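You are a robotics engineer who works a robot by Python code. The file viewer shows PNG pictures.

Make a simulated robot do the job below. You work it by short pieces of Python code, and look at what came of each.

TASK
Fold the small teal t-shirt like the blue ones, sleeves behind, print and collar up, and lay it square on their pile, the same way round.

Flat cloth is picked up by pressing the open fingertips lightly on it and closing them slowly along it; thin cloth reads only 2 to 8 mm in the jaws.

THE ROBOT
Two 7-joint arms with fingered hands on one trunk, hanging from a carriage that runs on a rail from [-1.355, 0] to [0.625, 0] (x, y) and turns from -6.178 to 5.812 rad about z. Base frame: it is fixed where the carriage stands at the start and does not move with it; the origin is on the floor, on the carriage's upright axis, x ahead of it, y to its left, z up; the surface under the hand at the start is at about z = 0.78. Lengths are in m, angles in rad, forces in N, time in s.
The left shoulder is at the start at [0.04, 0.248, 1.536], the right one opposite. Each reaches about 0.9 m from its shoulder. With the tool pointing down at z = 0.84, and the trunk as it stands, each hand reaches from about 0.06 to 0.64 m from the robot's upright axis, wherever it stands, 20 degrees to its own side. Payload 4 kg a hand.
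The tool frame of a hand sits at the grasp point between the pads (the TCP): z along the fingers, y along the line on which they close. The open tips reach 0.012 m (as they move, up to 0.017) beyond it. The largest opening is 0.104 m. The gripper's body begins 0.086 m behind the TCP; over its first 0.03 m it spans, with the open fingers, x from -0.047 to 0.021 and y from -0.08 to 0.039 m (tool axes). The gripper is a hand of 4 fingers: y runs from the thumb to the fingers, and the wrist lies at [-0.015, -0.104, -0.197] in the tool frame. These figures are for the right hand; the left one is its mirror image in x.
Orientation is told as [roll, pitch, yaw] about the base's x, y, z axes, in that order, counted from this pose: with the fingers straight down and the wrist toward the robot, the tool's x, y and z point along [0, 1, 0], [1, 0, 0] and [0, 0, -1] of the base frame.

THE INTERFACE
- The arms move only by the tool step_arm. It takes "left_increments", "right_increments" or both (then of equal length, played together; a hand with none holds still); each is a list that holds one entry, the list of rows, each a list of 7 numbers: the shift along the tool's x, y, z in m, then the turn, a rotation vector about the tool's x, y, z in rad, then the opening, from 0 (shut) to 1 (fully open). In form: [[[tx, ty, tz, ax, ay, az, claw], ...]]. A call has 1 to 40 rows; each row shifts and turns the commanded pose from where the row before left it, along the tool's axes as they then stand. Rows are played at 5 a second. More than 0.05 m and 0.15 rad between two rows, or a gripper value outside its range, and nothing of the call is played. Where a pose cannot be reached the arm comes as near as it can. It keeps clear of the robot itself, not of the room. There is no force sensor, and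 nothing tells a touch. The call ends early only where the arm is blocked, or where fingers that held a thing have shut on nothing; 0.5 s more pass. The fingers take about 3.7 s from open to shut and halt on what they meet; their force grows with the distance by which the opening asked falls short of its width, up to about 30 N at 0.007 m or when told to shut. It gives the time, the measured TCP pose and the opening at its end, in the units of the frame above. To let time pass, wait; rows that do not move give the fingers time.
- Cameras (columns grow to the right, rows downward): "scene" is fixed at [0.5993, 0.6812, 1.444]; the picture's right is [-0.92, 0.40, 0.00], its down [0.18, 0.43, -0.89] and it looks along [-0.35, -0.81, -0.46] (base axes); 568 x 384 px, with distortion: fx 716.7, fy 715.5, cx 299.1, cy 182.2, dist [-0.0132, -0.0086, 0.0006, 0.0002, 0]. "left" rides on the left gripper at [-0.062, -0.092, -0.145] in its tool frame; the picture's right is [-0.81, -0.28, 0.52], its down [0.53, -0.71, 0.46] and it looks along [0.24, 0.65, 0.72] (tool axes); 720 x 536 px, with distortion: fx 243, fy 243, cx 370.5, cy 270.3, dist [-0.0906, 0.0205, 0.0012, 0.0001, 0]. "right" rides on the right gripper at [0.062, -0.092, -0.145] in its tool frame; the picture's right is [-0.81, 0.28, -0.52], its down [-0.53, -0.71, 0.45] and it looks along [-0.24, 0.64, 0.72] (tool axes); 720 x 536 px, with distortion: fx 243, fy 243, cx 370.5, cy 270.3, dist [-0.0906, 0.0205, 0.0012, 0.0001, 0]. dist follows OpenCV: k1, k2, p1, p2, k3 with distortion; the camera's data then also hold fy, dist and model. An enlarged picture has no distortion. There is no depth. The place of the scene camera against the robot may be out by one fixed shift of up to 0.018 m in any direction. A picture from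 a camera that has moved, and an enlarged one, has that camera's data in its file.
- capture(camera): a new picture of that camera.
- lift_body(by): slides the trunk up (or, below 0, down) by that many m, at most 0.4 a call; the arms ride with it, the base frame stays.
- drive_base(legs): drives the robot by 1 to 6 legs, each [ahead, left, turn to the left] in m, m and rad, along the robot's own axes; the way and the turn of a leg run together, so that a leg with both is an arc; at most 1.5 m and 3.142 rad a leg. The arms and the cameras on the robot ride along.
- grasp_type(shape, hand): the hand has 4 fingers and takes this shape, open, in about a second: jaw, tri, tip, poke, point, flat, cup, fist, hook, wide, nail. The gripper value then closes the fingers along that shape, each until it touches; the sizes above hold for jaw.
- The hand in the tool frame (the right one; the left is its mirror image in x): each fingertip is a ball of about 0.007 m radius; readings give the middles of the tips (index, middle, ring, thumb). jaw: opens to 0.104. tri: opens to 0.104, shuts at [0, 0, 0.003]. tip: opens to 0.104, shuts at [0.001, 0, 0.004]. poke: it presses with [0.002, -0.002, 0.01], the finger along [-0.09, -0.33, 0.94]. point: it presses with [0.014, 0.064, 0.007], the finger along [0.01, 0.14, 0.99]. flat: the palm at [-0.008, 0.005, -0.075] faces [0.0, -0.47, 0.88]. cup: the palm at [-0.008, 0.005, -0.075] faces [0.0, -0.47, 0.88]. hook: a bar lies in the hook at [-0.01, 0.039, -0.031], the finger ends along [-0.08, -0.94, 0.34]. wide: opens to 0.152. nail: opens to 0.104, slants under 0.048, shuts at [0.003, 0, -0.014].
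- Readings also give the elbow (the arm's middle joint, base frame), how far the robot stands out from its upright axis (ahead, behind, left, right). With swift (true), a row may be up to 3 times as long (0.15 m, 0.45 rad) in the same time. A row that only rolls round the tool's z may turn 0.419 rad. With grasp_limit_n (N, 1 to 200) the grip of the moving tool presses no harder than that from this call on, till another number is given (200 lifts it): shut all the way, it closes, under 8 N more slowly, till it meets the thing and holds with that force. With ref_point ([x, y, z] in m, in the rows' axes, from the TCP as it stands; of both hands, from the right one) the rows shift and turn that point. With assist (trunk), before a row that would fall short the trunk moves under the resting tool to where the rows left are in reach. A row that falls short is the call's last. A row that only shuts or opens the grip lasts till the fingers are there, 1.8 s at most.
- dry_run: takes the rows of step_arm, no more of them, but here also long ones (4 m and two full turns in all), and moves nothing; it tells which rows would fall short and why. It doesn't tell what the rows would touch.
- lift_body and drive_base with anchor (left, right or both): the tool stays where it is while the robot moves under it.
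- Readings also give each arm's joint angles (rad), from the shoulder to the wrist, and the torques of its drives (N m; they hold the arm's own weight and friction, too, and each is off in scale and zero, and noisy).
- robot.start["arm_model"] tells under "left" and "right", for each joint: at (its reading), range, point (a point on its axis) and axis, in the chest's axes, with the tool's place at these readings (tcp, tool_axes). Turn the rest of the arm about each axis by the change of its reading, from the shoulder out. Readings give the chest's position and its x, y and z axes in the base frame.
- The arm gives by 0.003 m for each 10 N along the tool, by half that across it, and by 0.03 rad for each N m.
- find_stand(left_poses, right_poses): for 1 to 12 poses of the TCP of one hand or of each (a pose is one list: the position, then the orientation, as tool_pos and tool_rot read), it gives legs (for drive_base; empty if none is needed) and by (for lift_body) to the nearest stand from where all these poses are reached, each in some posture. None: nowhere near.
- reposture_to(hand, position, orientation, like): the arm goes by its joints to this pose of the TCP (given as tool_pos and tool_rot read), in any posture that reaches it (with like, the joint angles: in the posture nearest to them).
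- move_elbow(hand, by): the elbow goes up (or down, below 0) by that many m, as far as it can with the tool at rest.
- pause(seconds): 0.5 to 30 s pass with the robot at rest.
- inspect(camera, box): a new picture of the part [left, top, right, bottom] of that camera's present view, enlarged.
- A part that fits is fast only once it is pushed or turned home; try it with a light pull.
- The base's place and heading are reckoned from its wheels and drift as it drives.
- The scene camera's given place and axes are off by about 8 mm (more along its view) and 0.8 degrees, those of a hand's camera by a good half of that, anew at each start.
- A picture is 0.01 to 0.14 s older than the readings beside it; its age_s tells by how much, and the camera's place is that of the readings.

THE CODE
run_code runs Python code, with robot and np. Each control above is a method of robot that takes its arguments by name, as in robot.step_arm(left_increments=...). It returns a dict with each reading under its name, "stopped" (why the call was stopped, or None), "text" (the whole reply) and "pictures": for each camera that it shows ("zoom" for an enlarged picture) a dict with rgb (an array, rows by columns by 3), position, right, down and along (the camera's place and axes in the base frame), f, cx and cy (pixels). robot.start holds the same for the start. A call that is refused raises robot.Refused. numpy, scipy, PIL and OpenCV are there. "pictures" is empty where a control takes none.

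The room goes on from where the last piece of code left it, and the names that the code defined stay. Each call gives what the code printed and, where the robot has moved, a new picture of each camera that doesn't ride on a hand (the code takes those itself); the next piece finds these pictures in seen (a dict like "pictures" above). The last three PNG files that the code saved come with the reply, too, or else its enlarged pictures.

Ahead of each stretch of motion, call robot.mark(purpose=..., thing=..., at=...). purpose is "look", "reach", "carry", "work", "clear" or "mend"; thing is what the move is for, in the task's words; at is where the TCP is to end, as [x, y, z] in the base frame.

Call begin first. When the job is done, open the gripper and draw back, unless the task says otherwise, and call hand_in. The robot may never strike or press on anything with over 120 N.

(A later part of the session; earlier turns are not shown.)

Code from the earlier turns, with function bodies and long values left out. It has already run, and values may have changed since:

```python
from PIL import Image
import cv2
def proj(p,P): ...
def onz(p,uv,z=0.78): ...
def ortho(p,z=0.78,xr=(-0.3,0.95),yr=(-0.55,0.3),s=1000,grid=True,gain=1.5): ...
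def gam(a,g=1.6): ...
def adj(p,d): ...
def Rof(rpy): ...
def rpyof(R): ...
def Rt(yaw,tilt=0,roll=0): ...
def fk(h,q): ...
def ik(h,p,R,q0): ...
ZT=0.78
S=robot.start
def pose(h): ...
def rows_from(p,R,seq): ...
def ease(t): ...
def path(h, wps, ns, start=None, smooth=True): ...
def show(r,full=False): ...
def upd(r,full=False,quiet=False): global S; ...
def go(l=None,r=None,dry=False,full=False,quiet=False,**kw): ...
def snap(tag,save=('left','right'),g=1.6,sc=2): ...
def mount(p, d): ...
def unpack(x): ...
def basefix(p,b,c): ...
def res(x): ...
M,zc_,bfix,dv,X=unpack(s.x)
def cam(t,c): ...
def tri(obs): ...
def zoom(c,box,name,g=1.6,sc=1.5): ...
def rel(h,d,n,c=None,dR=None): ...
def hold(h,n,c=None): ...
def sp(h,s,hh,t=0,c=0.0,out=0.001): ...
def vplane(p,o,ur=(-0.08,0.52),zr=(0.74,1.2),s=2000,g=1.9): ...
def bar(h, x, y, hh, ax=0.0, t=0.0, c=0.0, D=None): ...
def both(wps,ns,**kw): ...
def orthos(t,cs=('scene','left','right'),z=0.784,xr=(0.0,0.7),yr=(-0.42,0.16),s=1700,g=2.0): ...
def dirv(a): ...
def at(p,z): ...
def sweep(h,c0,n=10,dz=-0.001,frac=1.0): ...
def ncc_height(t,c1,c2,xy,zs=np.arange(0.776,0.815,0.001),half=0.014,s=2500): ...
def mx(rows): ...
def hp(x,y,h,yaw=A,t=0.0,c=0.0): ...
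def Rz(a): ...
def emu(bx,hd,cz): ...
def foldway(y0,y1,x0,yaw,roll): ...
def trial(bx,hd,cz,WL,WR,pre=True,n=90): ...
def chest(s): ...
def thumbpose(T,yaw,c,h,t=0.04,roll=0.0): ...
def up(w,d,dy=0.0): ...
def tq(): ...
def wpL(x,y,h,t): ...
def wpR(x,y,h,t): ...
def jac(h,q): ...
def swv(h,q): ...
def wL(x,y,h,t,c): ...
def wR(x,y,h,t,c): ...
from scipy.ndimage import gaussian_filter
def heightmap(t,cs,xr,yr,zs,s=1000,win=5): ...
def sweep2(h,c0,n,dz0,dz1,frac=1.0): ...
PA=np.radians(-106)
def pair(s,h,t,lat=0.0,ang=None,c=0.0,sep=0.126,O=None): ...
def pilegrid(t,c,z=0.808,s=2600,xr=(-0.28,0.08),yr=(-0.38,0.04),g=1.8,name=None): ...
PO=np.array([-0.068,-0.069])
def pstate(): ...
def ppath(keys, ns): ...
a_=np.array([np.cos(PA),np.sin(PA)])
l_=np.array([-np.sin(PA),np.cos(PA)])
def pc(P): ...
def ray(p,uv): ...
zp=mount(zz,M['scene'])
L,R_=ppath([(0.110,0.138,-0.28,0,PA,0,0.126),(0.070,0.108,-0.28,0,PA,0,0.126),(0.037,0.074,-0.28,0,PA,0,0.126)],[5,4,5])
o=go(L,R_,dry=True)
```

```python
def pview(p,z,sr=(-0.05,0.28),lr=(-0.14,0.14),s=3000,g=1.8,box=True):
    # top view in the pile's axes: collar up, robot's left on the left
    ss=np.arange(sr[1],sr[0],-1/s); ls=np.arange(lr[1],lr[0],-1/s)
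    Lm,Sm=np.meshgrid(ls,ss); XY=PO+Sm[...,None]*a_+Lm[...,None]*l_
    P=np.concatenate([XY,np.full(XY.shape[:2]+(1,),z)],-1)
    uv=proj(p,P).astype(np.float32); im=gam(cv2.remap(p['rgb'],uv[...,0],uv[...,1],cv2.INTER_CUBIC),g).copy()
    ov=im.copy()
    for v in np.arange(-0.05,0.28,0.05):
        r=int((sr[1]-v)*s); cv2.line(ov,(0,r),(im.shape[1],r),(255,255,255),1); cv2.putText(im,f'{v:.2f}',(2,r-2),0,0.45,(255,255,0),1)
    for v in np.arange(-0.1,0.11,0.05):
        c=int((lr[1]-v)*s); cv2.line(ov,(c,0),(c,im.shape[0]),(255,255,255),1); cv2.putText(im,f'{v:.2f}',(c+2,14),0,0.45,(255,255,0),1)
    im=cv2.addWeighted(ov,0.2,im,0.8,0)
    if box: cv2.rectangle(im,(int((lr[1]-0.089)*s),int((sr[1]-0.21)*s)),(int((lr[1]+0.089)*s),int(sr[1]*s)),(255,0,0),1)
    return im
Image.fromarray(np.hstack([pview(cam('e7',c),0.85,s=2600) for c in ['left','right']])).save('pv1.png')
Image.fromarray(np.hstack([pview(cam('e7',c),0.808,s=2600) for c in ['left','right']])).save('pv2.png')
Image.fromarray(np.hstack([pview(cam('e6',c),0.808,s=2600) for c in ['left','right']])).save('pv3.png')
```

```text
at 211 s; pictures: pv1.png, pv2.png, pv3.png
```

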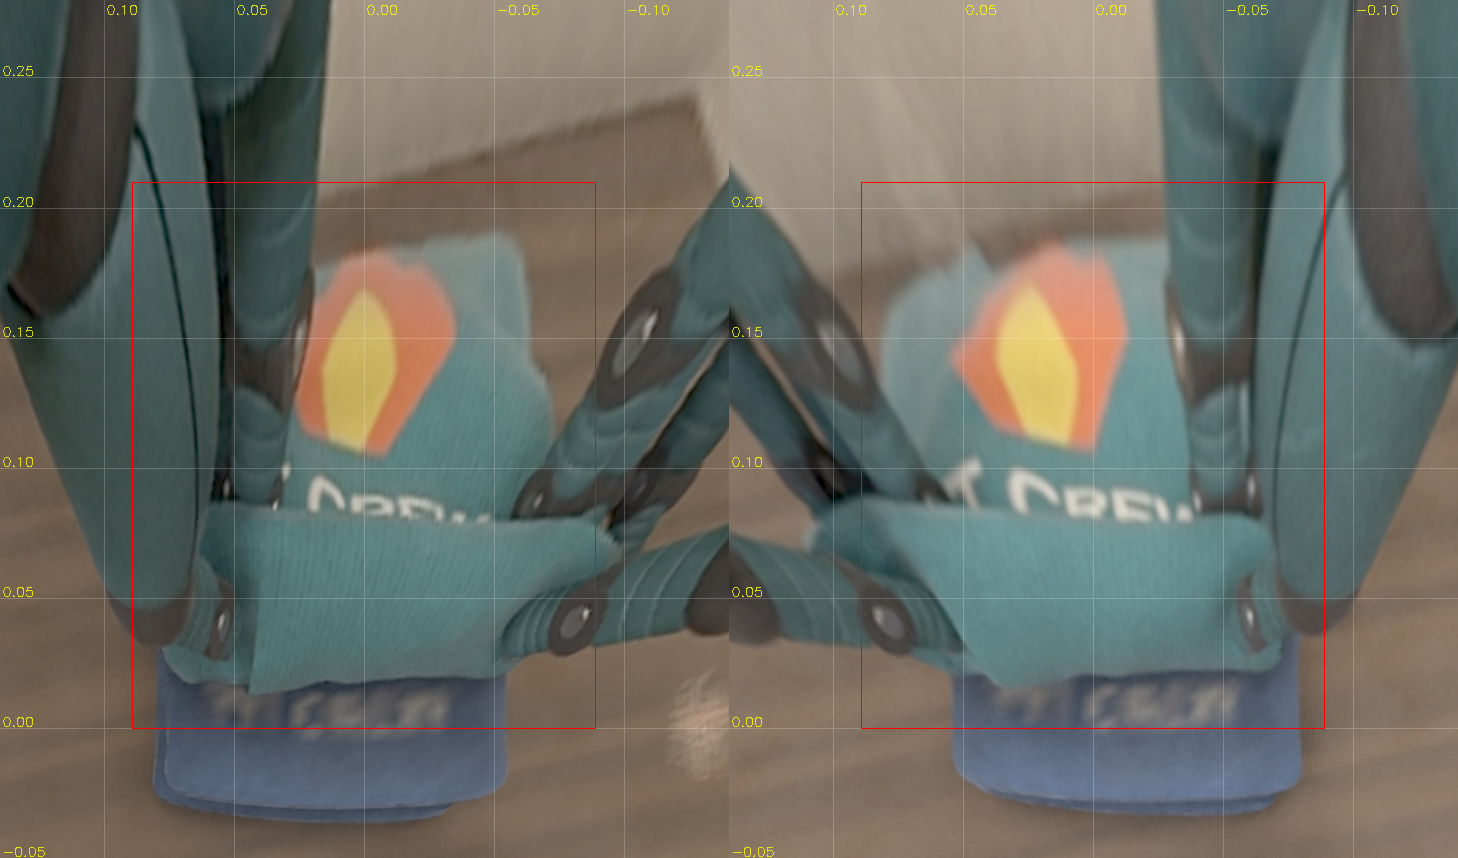

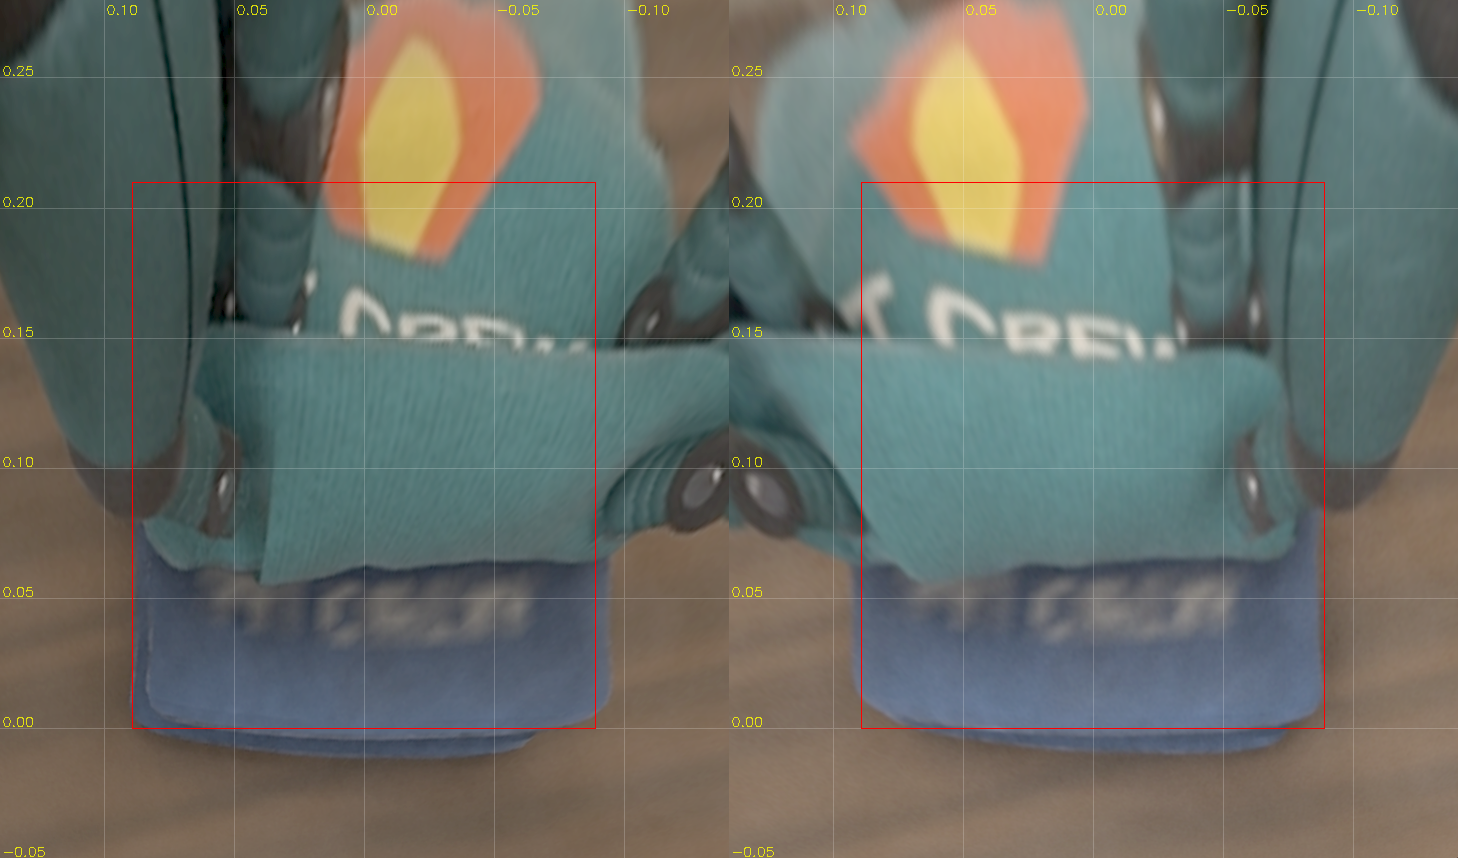

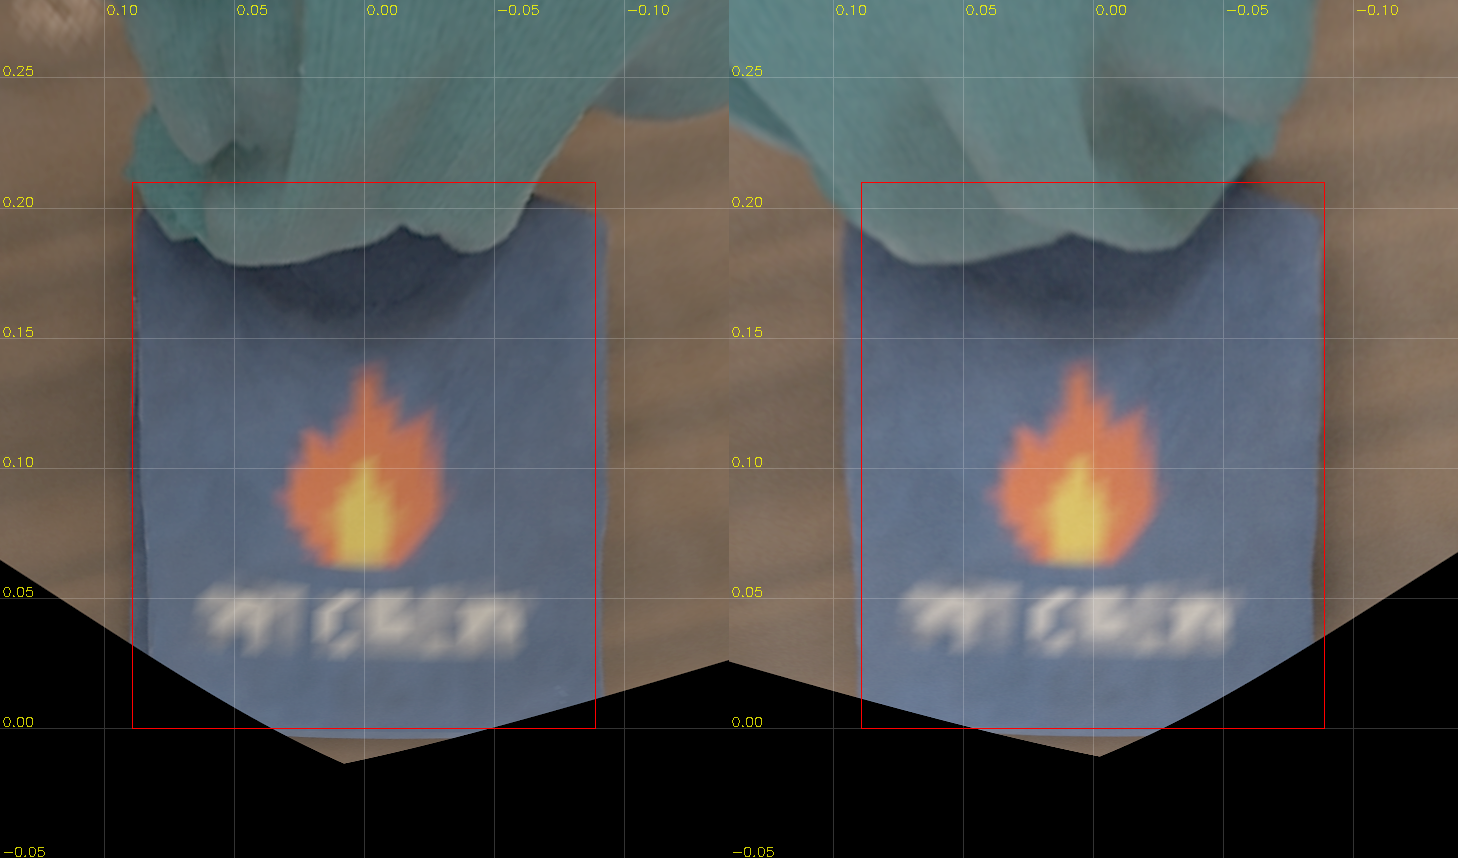

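```python
L,R_=ppath([(0.012,0.064,-0.28,-0.005,PA-np.radians(2),0,0.127)],[5])
o=go(L,R_,dry=True)
if 'every row is in reach' in o['text']:
    go(L,R_); tq(); snap('e8',save=())
    Image.fromarray(np.hstack([pview(cam('e8',c),0.855,s=2600) for c in ['left','right']])).save('pv1.png')
    z=zoom('scene',[380,130,568,280],'z_hang',g=2.1,sc=1.8)
```

```text
every row is in reach
left fingertips at the last pose, as now bent (base frame): [[-0.029, -0.105, 0.843], [-0.015, -0.114, 0.843], [0.002, -0.12, 0.845], [-0.017, -0.093, 0.845]]
right fingertips at the last pose, as now bent (base frame): [[-0.13, -0.076, 0.844], [-0.148, -0.072, 0.843], [-0.165, -0.066, 0.844], [-0.133, -0.056, 0.842]]
t 212.5 stopped None base [-0.0634, 0.0022, -1.885] chest z 1.5872 out [0.25, 0.23, 0.42, 0.31]
left [-0.0153, -0.0978, 0.8445] [-0.038, -0.281, -2.272] w 0.0083 elbow [0.2879, -0.0179, 1.3028]
right [-0.1367, -0.0601, 0.844] [0.042, -0.285, -1.494] w 0.0037 elbow [-0.2371, 0.2192, 1.327]
left [-4.84, 2.86, -1.13, 2.29, -0.28, -0.74, 0.06] [[-0.0062, 0.0148, 0.0053], [0.011, 0.0118, 0.0037], [0.0287, 0.0062, -0.0009], [-0.0053, -0.0019, 0.0]]
right [-7.66, -0.22, -2.03, 3.75, 0.17, 0.73, 0.06] [[0.0055, 0.016, 0.0044], [-0.0113, 0.0109, 0.0038], [-0.0279, 0.004, 0.0001], [0.0038, -0.0025, 0.0009]]
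at 213 s; pictures: scene, pv1.png, z_hang.png
```

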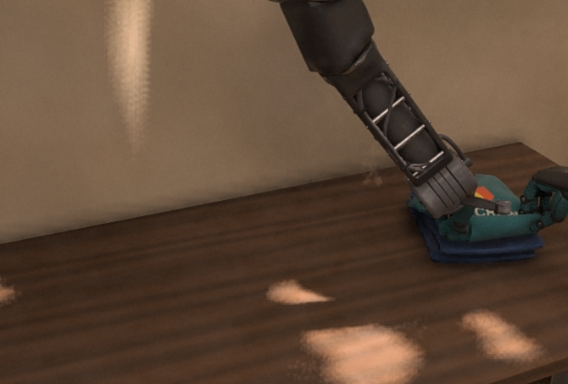

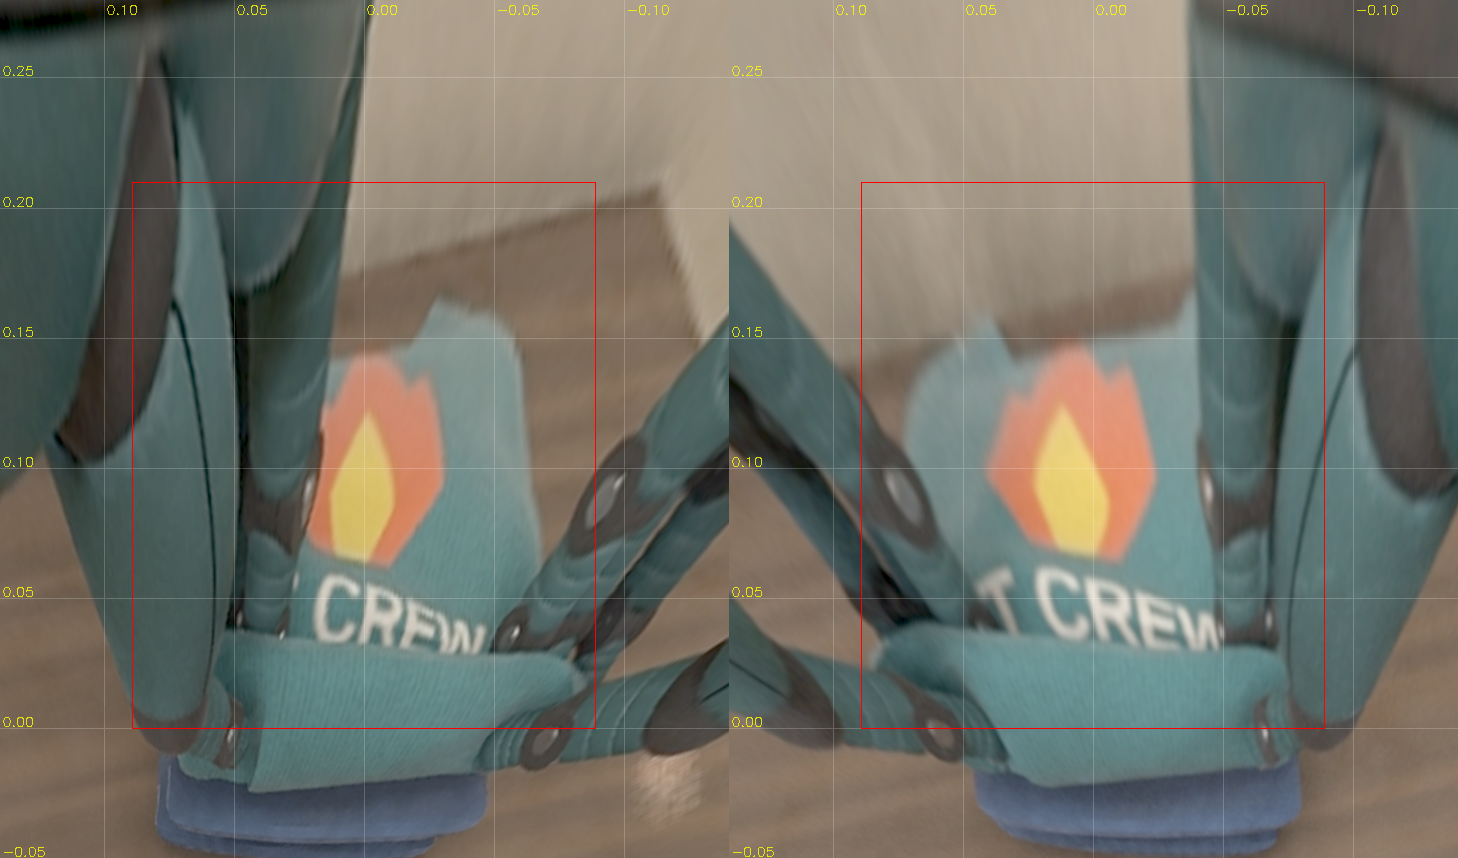

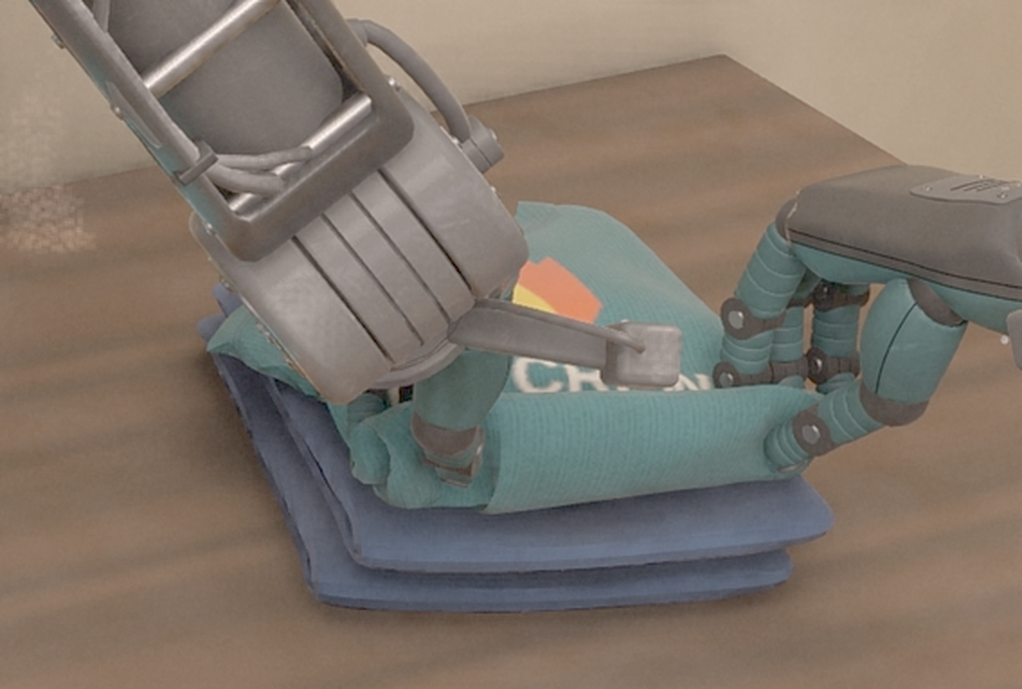

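```python
an=PA-np.radians(2)
robot.mark(purpose="clear", thing="folded teal t-shirt on the pile", at=[0.04,-0.12,0.97])
L,R_=ppath([(-0.007,0.068,-0.15,-0.005,an,0.42,0.142),(-0.010,0.105,-0.05,-0.005,an,0.5,0.155),(0.03,0.19,0.05,0.0,PA,0.62,0.24)],[8,3,6])
print(mx(L),mx(R_))
o=go(L,R_,dry=True)
if 'every row is in reach' in o['text']:
    go(L,R_); snap('f0',save=())
    Image.fromarray(np.hstack([pview(cam('f0',c),0.835,s=2600) for c in ['left','right']])).save('pv1.png')
    z=zoom('scene',[390,150,568,280],'z_hang',g=2.1,sc=2.2)
```

```text
(np.float64(0.023), np.float64(0.038)) (np.float64(0.023), np.float64(0.038))
every row is in reach
left fingertips at the last pose, as now bent (base frame): [[0.025, -0.139, 0.964], [0.041, -0.146, 0.964], [0.057, -0.153, 0.968], [0.036, -0.127, 0.971]]
right fingertips at the last pose, as now bent (base frame): [[-0.184, -0.079, 0.964], [-0.203, -0.076, 0.965], [-0.219, -0.071, 0.969], [-0.188, -0.061, 0.969]]
t 216.6 stopped None base [-0.0634, 0.0022, -1.885] chest z 1.5869 out [0.25, 0.3, 0.5, 0.32]
left [0.038, -0.1311, 0.9696] [-0.042, 0.049, -2.236] w 0.0627 elbow [0.382, 0.0141, 1.385]
right [-0.1914, -0.0643, 0.9699] [0.044, 0.054, -1.471] w 0.0622 elbow [-0.2361, 0.2948, 1.401]
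at 217 s; pictures: scene, pv1.png, z_hang.png
```

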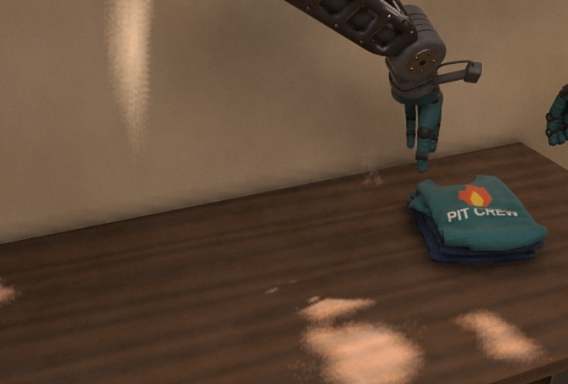

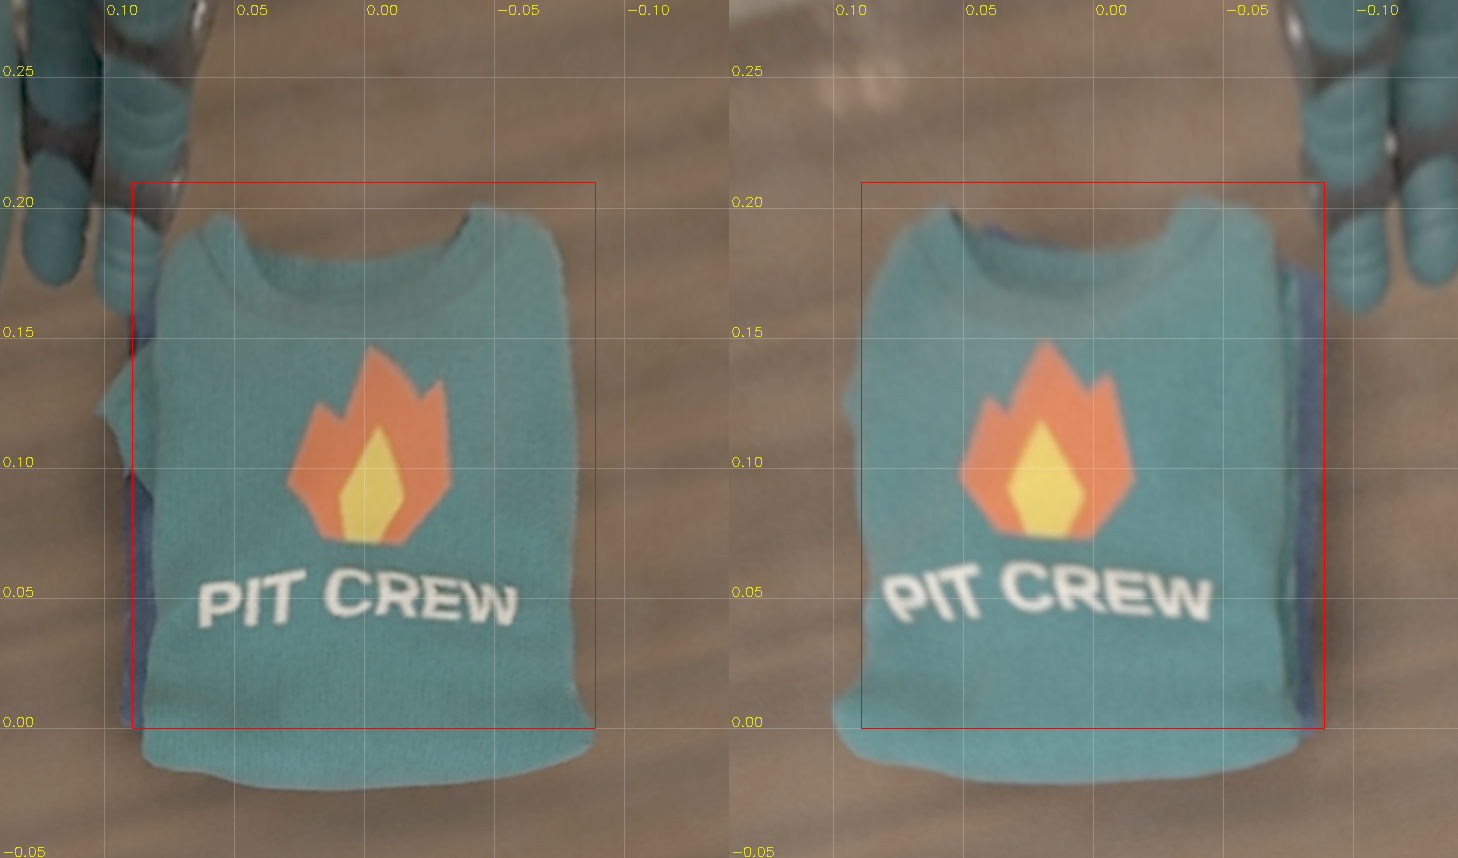

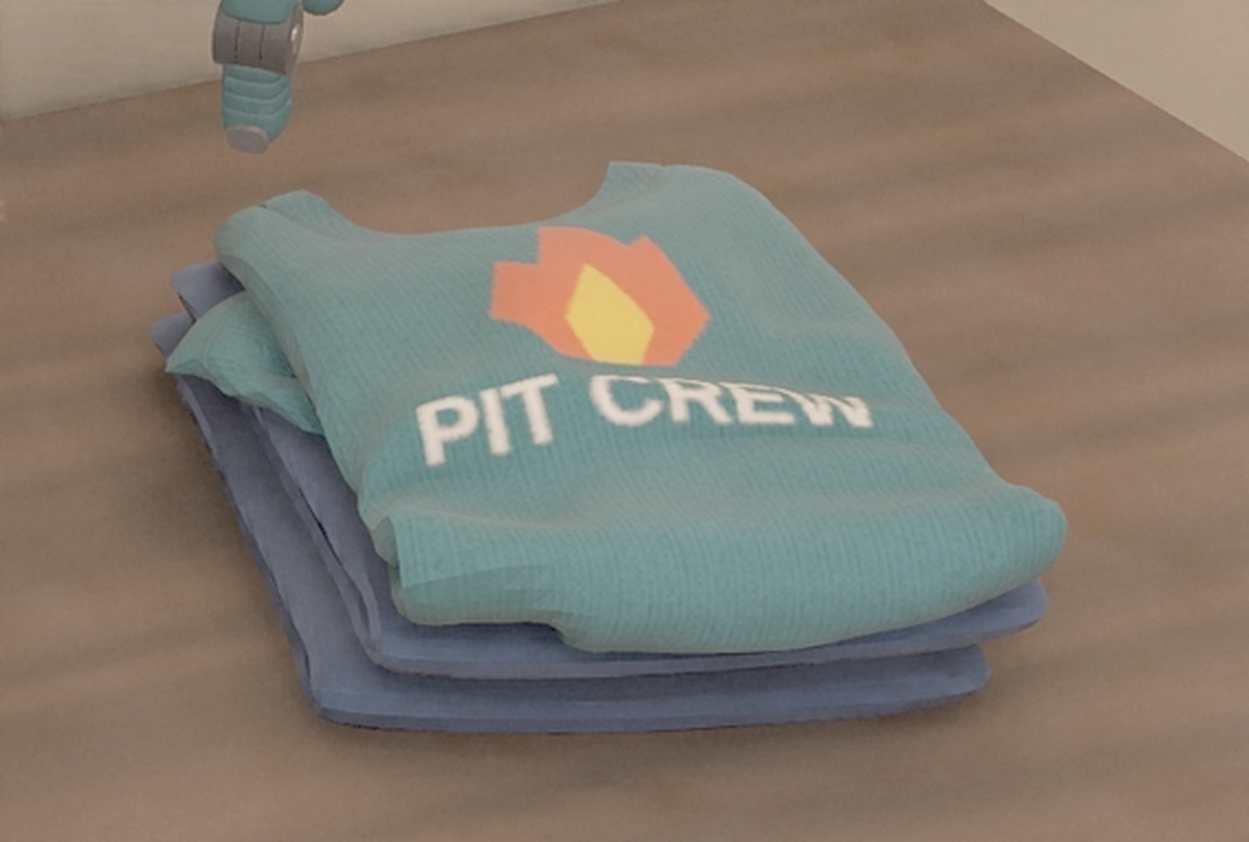

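```python
def pstereo(t,zs,s=1000,win=4):
    cost=[]
    for z in zs:
        ims=[]
        for c in ['left','right']:
            ss=np.arange(0.25,-0.05,-1/s); ls=np.arange(0.13,-0.13,-1/s)
            Lm,Sm=np.meshgrid(ls,ss); XY=PO+Sm[...,None]*a_+Lm[...,None]*l_
            p=cam(t,c); uv=proj(p,np.concatenate([XY,np.full(XY.shape[:2]+(1,),z)],-1)).astype(np.float32)
            g=np.log(cv2.remap(p['rgb'],uv[...,0],uv[...,1],cv2.INTER_CUBIC).astype(np.float32)+4)
            g=gaussian_filter(g,(1,1,0))-gaussian_filter(g,(5,5,0)); ims.append(g)
        a,b=ims
        cost.append(gaussian_filter((a*b).sum(-1),win)/np.sqrt(gaussian_filter((a*a).sum(-1),win)*gaussian_filter((b*b).sum(-1),win)+1e-9))
    cost=np.array(cost); return np.array(zs)[cost.argmax(0)],cost.max(0)
Hm,Cf=pstereo('f0',np.arange(0.776,0.89,0.001))
col=cv2.applyColorMap(np.clip((Hm-0.78)/0.1*255,0,255).astype(np.uint8),cv2.COLORMAP_JET)[...,::-1].copy(); col[Cf<0.7]=0
cv2.rectangle(col,(41,40),(219,250),(255,255,255),1)
Image.fromarray(col).resize((col.shape[1]*3,col.shape[0]*3),Image.NEAREST).save('hm.png')
print('lat',np.round(np.arange(0.08,-0.081,-0.02),2))
for s_ in np.arange(0.20,-0.021,-0.02):
    print(round(s_,2),[(int(round((Hm[int((0.25-s_)*1000),int((0.13-x)*1000)]-0.78)*1000)) if Cf[int((0.25-s_)*1000),int((0.13-x)*1000)]>0.7 else None) for x in np.arange(0.08,-0.081,-0.02)])
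zl=zoom('left',[400,270,640,470],'z_l',g=1.9,sc=1.6); zr=zoom('right',[100,270,340,470],'z_r',g=1.7,sc=1.6)
```

```text
lat [ 0.08  0.06  0.04  0.02 -0.   -0.02 -0.04 -0.06 -0.08]
0.2 [None, 33, None, 26, None, None, None, 51, 58]
0.18 [None, 62, None, 37, 109, 94, 68, 61, None]
0.16 [None, None, 57, None, 66, None, 73, None, None]
0.14 [None, None, None, None, None, None, None, None, None]
0.12 [None, None, None, 87, 83, None, None, None, None]
0.1 [None, None, 86, None, 86, 83, None, None, None]
0.08 [None, None, 85, 89, 82, 79, None, None, None]
0.06 [None, None, 84, None, 56, 80, 61, None, None]
0.04 [None, None, 109, None, 30, 36, 41, None, None]
0.02 [None, None, None, None, 88, 76, 73, None, None]
0.0 [None, 64, 0, -4, None, None, None, None, None]
-0.02 [45, 52, 26, -4, 109, 100, 83, 73, 69]
at 217 s; pictures: hm.png, z_l.png, z_r.png
```

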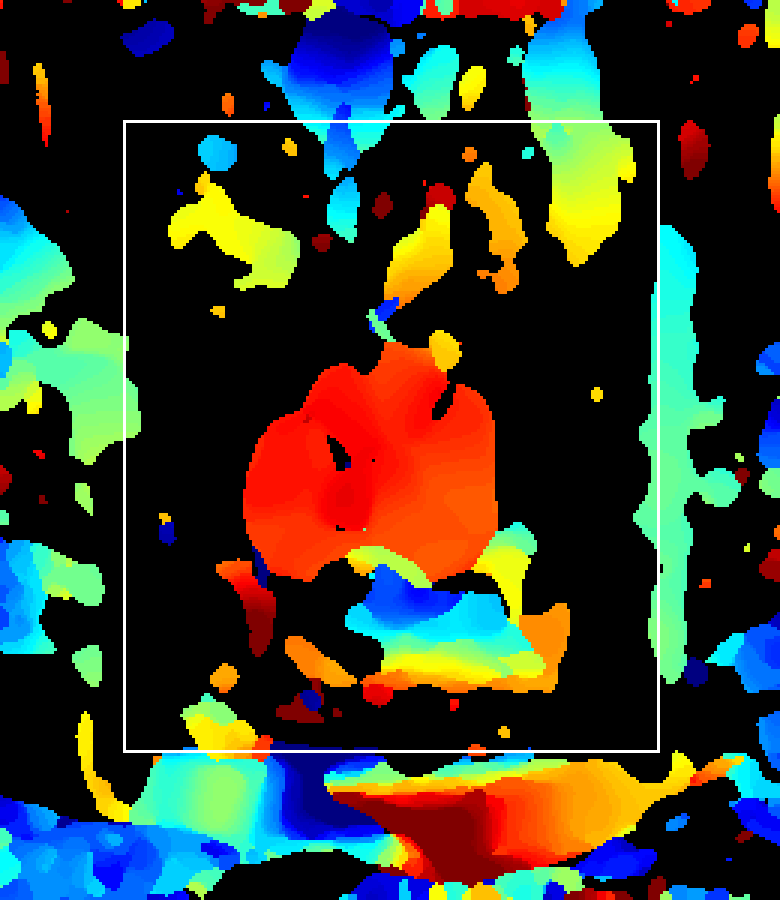

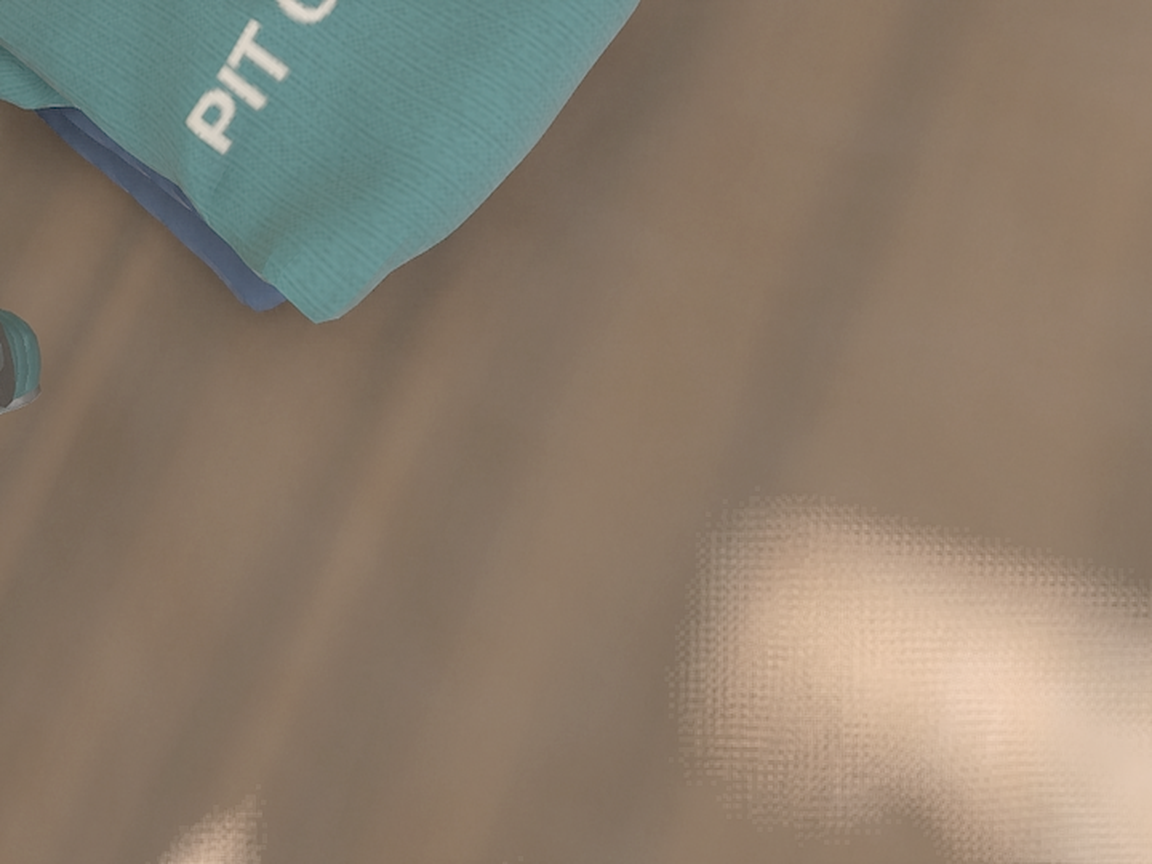

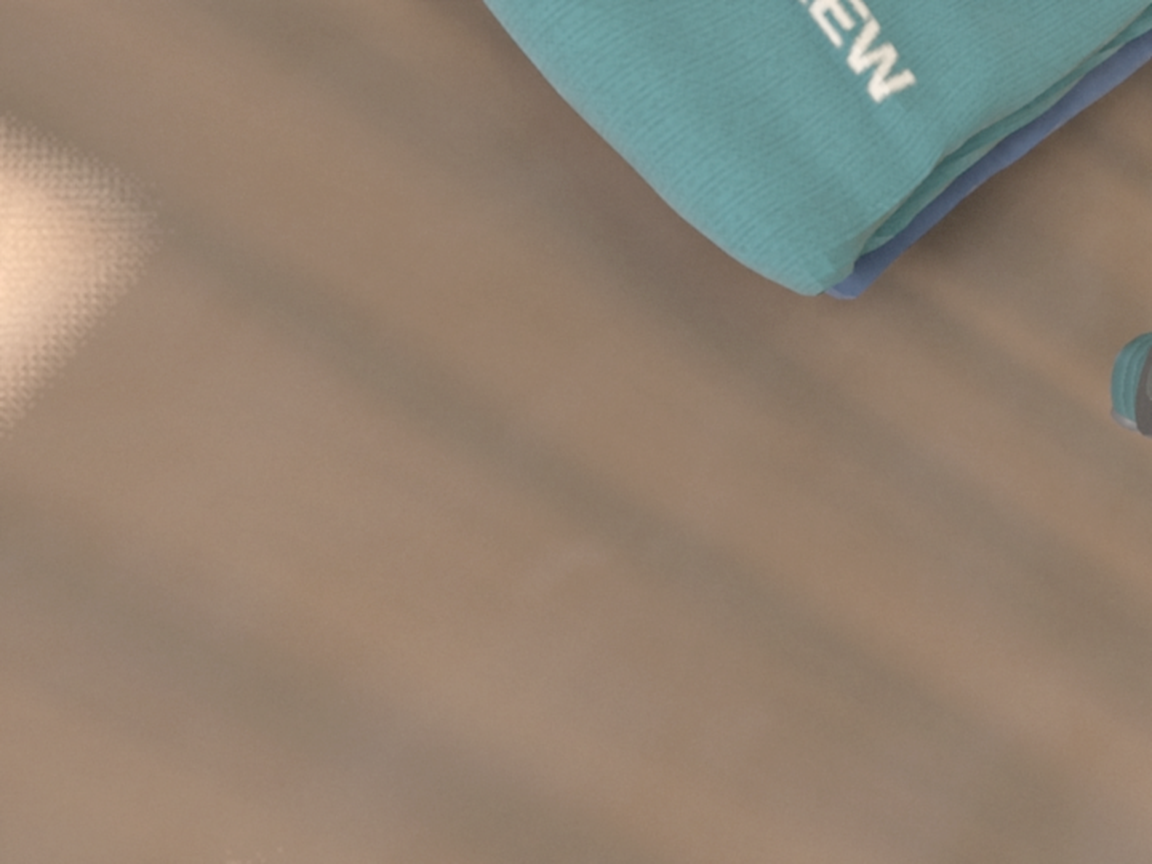

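```python
YW=np.radians(16)
def npair(sT,hT,lat,c=0.9,t=-0.21,half=0.065):
    out=[]
    for sg in (1,-1):
        R=Rt(PA-sg*YW,t,-sg*0.08); T=np.array([*(PO+a_*sT+l_*(lat+sg*half)),ZT+hT])
        out.append((T-R@np.array([0,-(0.008+0.052*c),0.0025]),R,c))
    return out
N0=npair(-0.033,0.085,0.004); N1=npair(-0.028,0.044,0.004)
for w in N1:
    print([pc(w[0]+w[1]@np.array(x)).tolist() for x in ([0,-0.055,0.0025],[0,0.054,0.004])])
robot.mark(purpose="mend", thing="teal t-shirt, 2 cm out of line with the pile", at=[float(x) for x in npair(-0.004,0.044,-0.001)[0][0]])
L=path('left',[N0[0],N1[0]],[8,4]); R_=path('right',[N0[1],N1[1]],[8,4])
print(mx(L),mx(R_))
o=go(L,R_,dry=True)
if 'every row is in reach' in o['text']:
    go(L,R_); tq(); snap('f1',save=('left','right'))
    z=zoom('scene',[390,150,568,280],'z_hang',g=2.1,sc=2.2)
```

```text
[[-0.028, 0.069, 0.044], [0.075, 0.039, 0.065]]
[[-0.028, -0.061, 0.044], [0.075, -0.031, 0.065]]
(np.float64(0.019), np.float64(0.052)) (np.float64(0.02), np.float64(0.052))
every row is in reach
left fingertips at the last pose, as now bent (base frame): [[-0.046, -0.135, 0.843], [-0.032, -0.145, 0.841], [-0.018, -0.153, 0.843], [0.0, -0.073, 0.826]]
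right fingertips at the last pose, as now bent (base frame): [[-0.114, -0.117, 0.842], [-0.131, -0.117, 0.841], [-0.148, -0.117, 0.844], [-0.12, -0.04, 0.826]]
t 219.3 stopped None base [-0.0634, 0.0022, -1.885] chest z 1.5864 out [0.25, 0.22, 0.4, 0.31]
left [-0.0212, -0.1065, 0.8376] [-0.078, -0.208, -2.126] w 0.0922 elbow [0.27, 0.007, 1.304]
right [-0.1205, -0.0786, 0.8376] [0.075, -0.21, -1.569] w 0.092 elbow [-0.2378, 0.207, 1.3181]
left [-4.77, -1.36, -1.5, 3.41, -0.36, -0.46, 0.06] [[-0.0057, 0.0542, 0.0035], [0.0112, 0.0539, 0.0039], [0.0277, 0.054, 0.0003], [0.0003, -0.055, 0.0036]]
right [-7.67, -2.1, -3.44, 4.93, -0.16, 0.61, 0.15] [[0.0061, 0.0532, 0.0031], [-0.0109, 0.0535, 0.0034], [-0.028, 0.0536, -0.0002], [-0.0001, -0.0555, 0.0034]]
at 220 s; pictures: scene, f1_left.png, f1_right.png, z_hang.png
```

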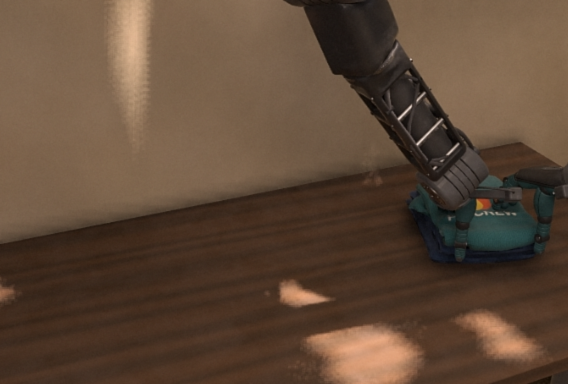

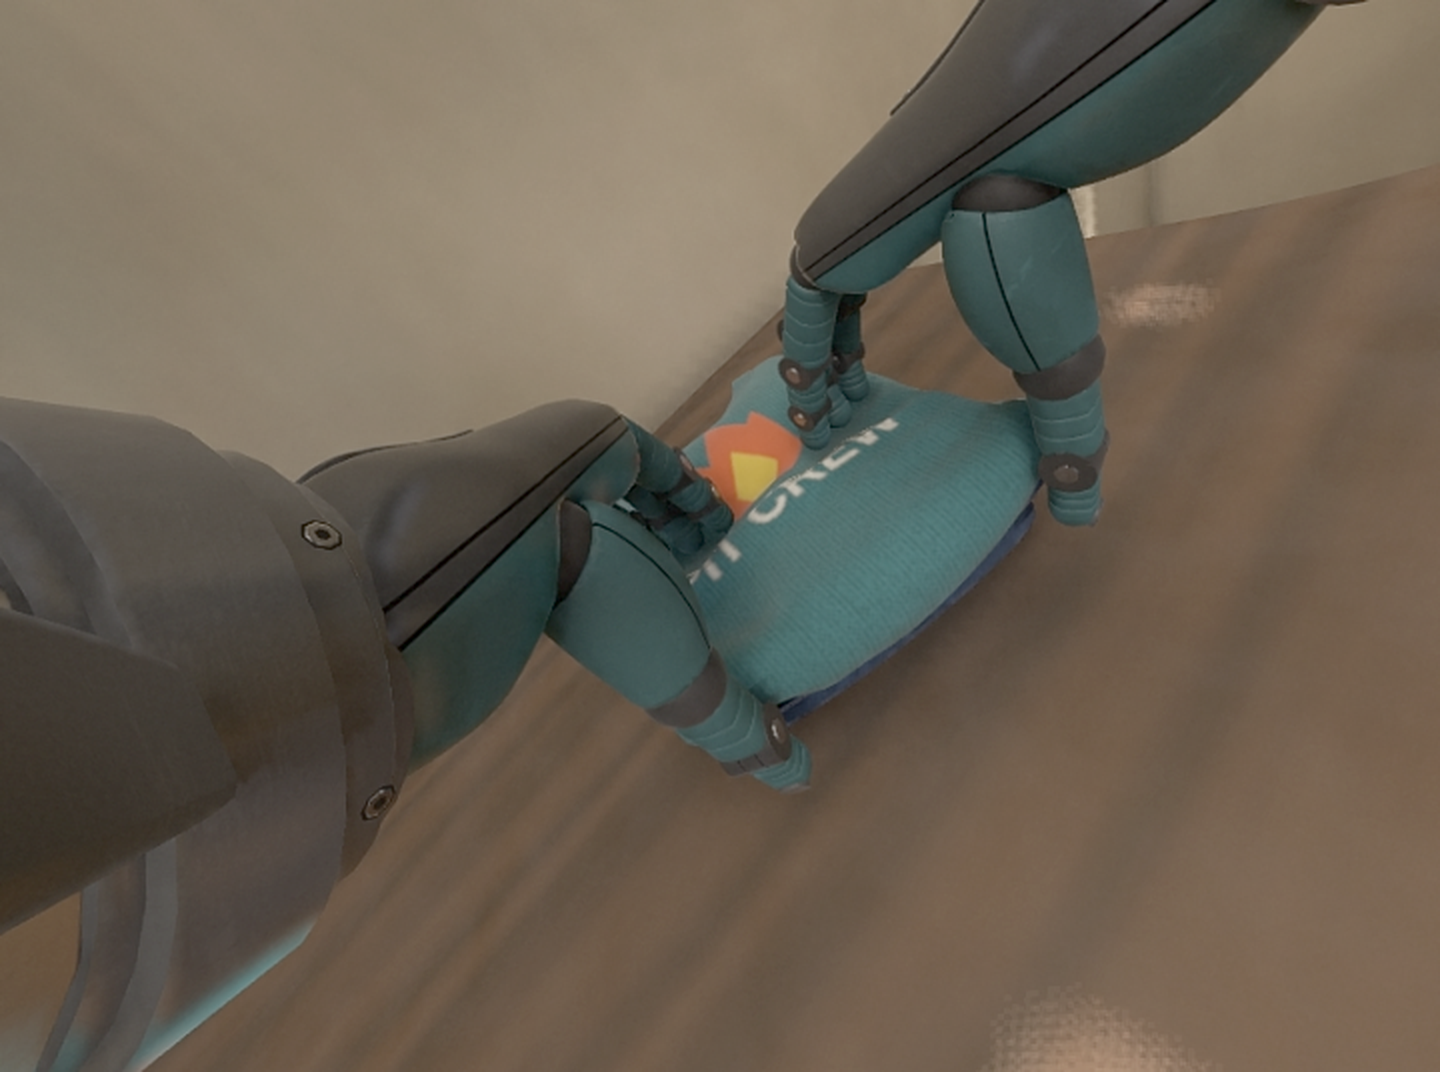

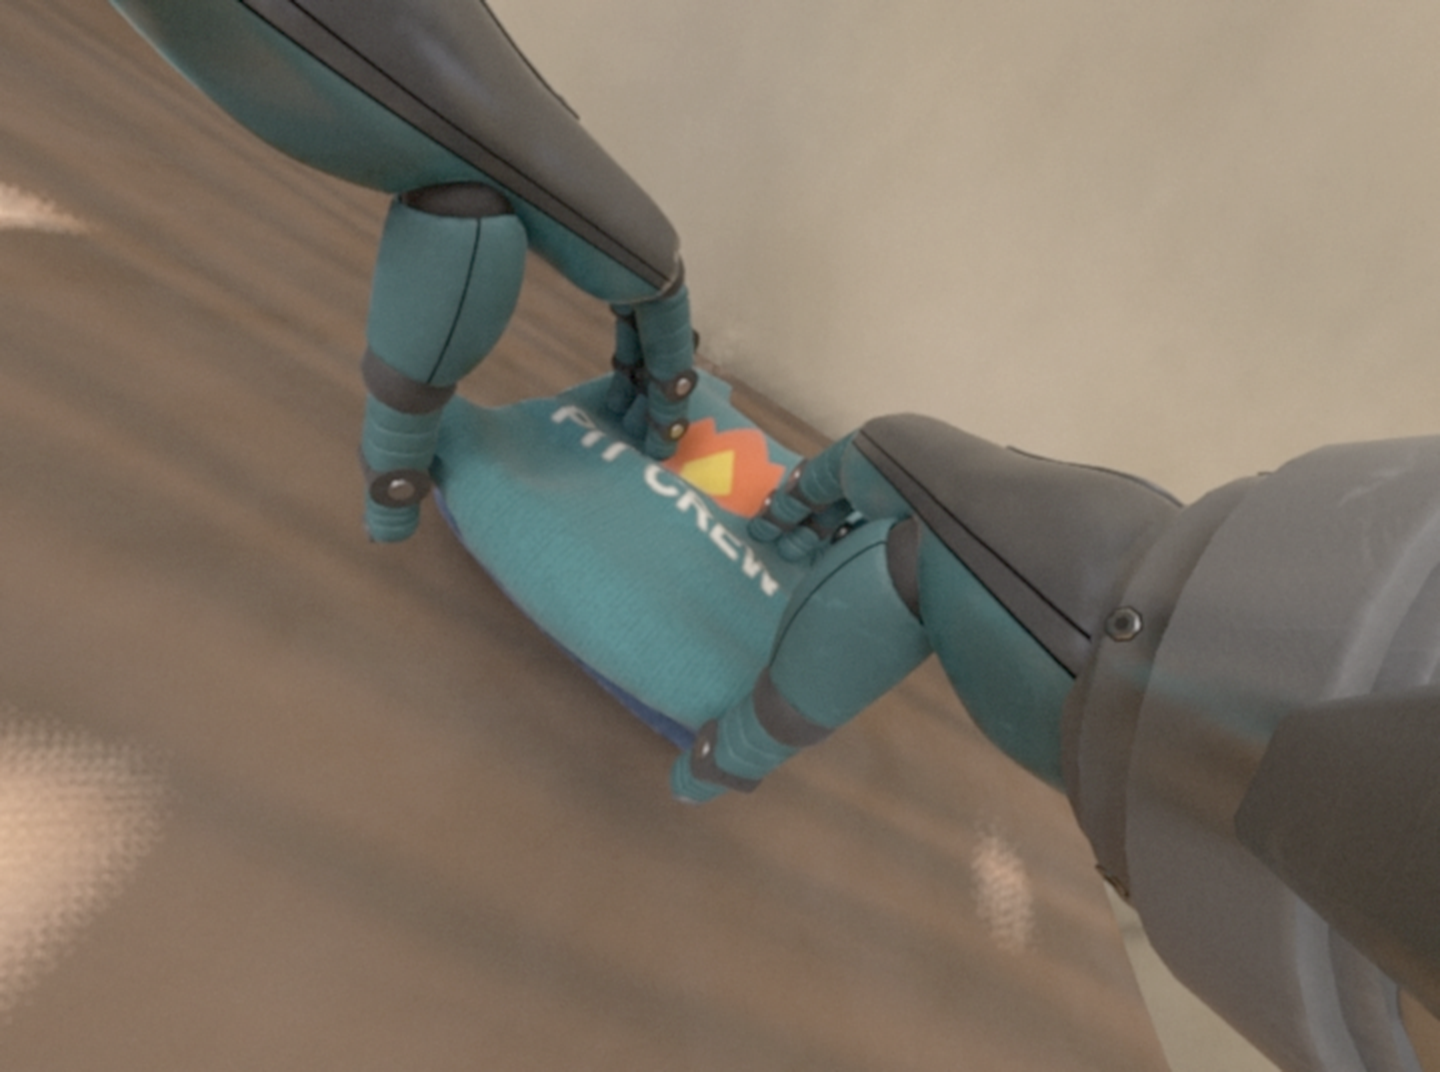

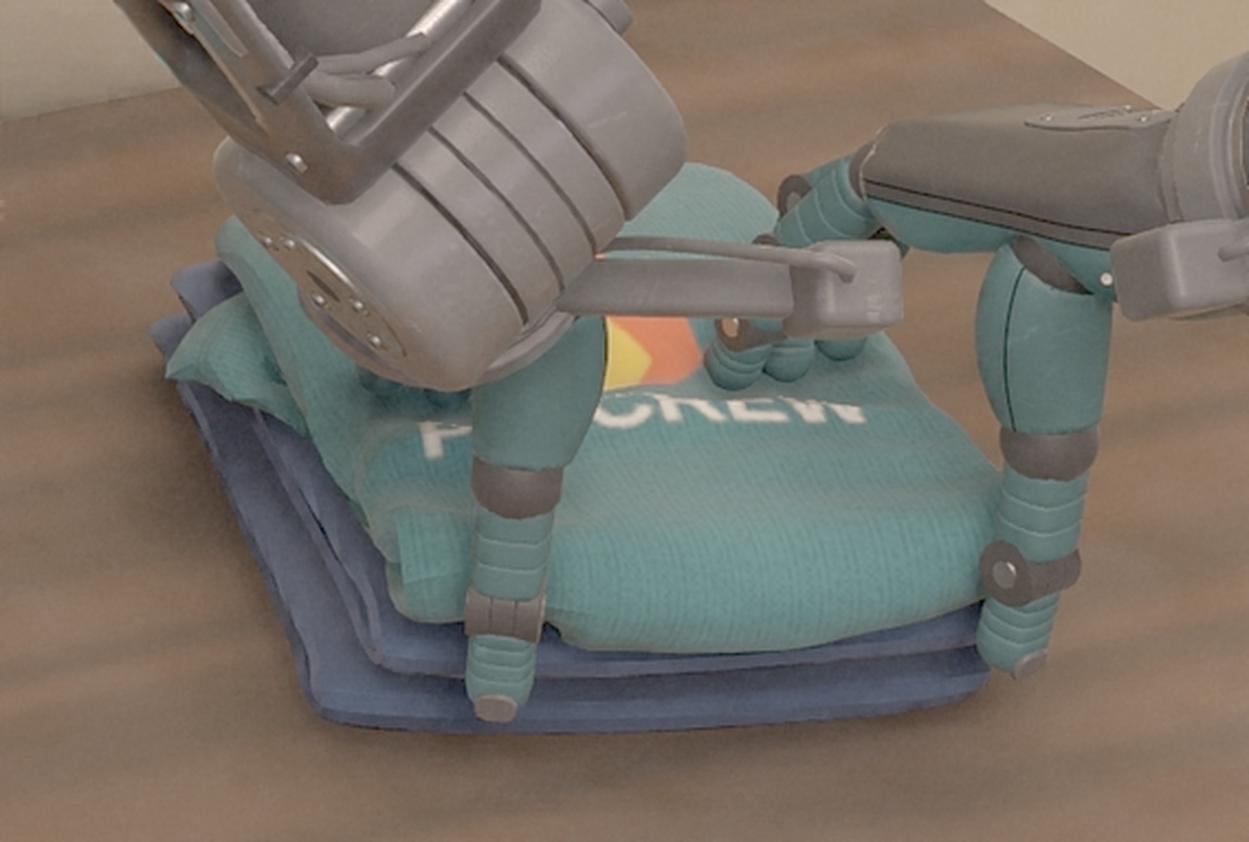

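```python
zp=mount(z,M['scene']); im=gam(z['rgb'],2.1); im=np.array(Image.fromarray(im).resize((int(im.shape[1]*2.2),int(im.shape[0]*2.2)),Image.LANCZOS))
for h in ['left','right']:
    p,R=pose(h)
    for tp in S[h+'_fingertips']:
        w=p+R@np.array(tp); uv=proj(zp,w)*2.2; r=0.007*zp['f']/((w-zp['position'])@zp['along'])*2.2
        cv2.circle(im,(int(uv[0]),int(uv[1])),int(r),(255,0,0),1)
    print(h,pc(w))
for lat in np.arange(-0.08,0.081,0.02):
    for hh,colr in [(0.008,(255,255,0)),(0.023,(0,255,0))]:
        uv=proj(zp,np.array([*(PO+a_*(-0.003+0.011*(lat/0.085)**2)+l_*lat),ZT+hh]))*2.2; cv2.circle(im,(int(uv[0]),int(uv[1])),3,colr,-1)
Image.fromarray(im).save('chk.png')
Image.fromarray(np.hstack([pview(cam('f1',c),0.826,sr=(-0.07,0.10),s=2600) for c in ['left','right']])).save('pv1.png')
```

```text
left [-0.028  0.07   0.043]
right [-0.028 -0.063  0.043]
at 220 s; pictures: chk.png, pv1.png
```

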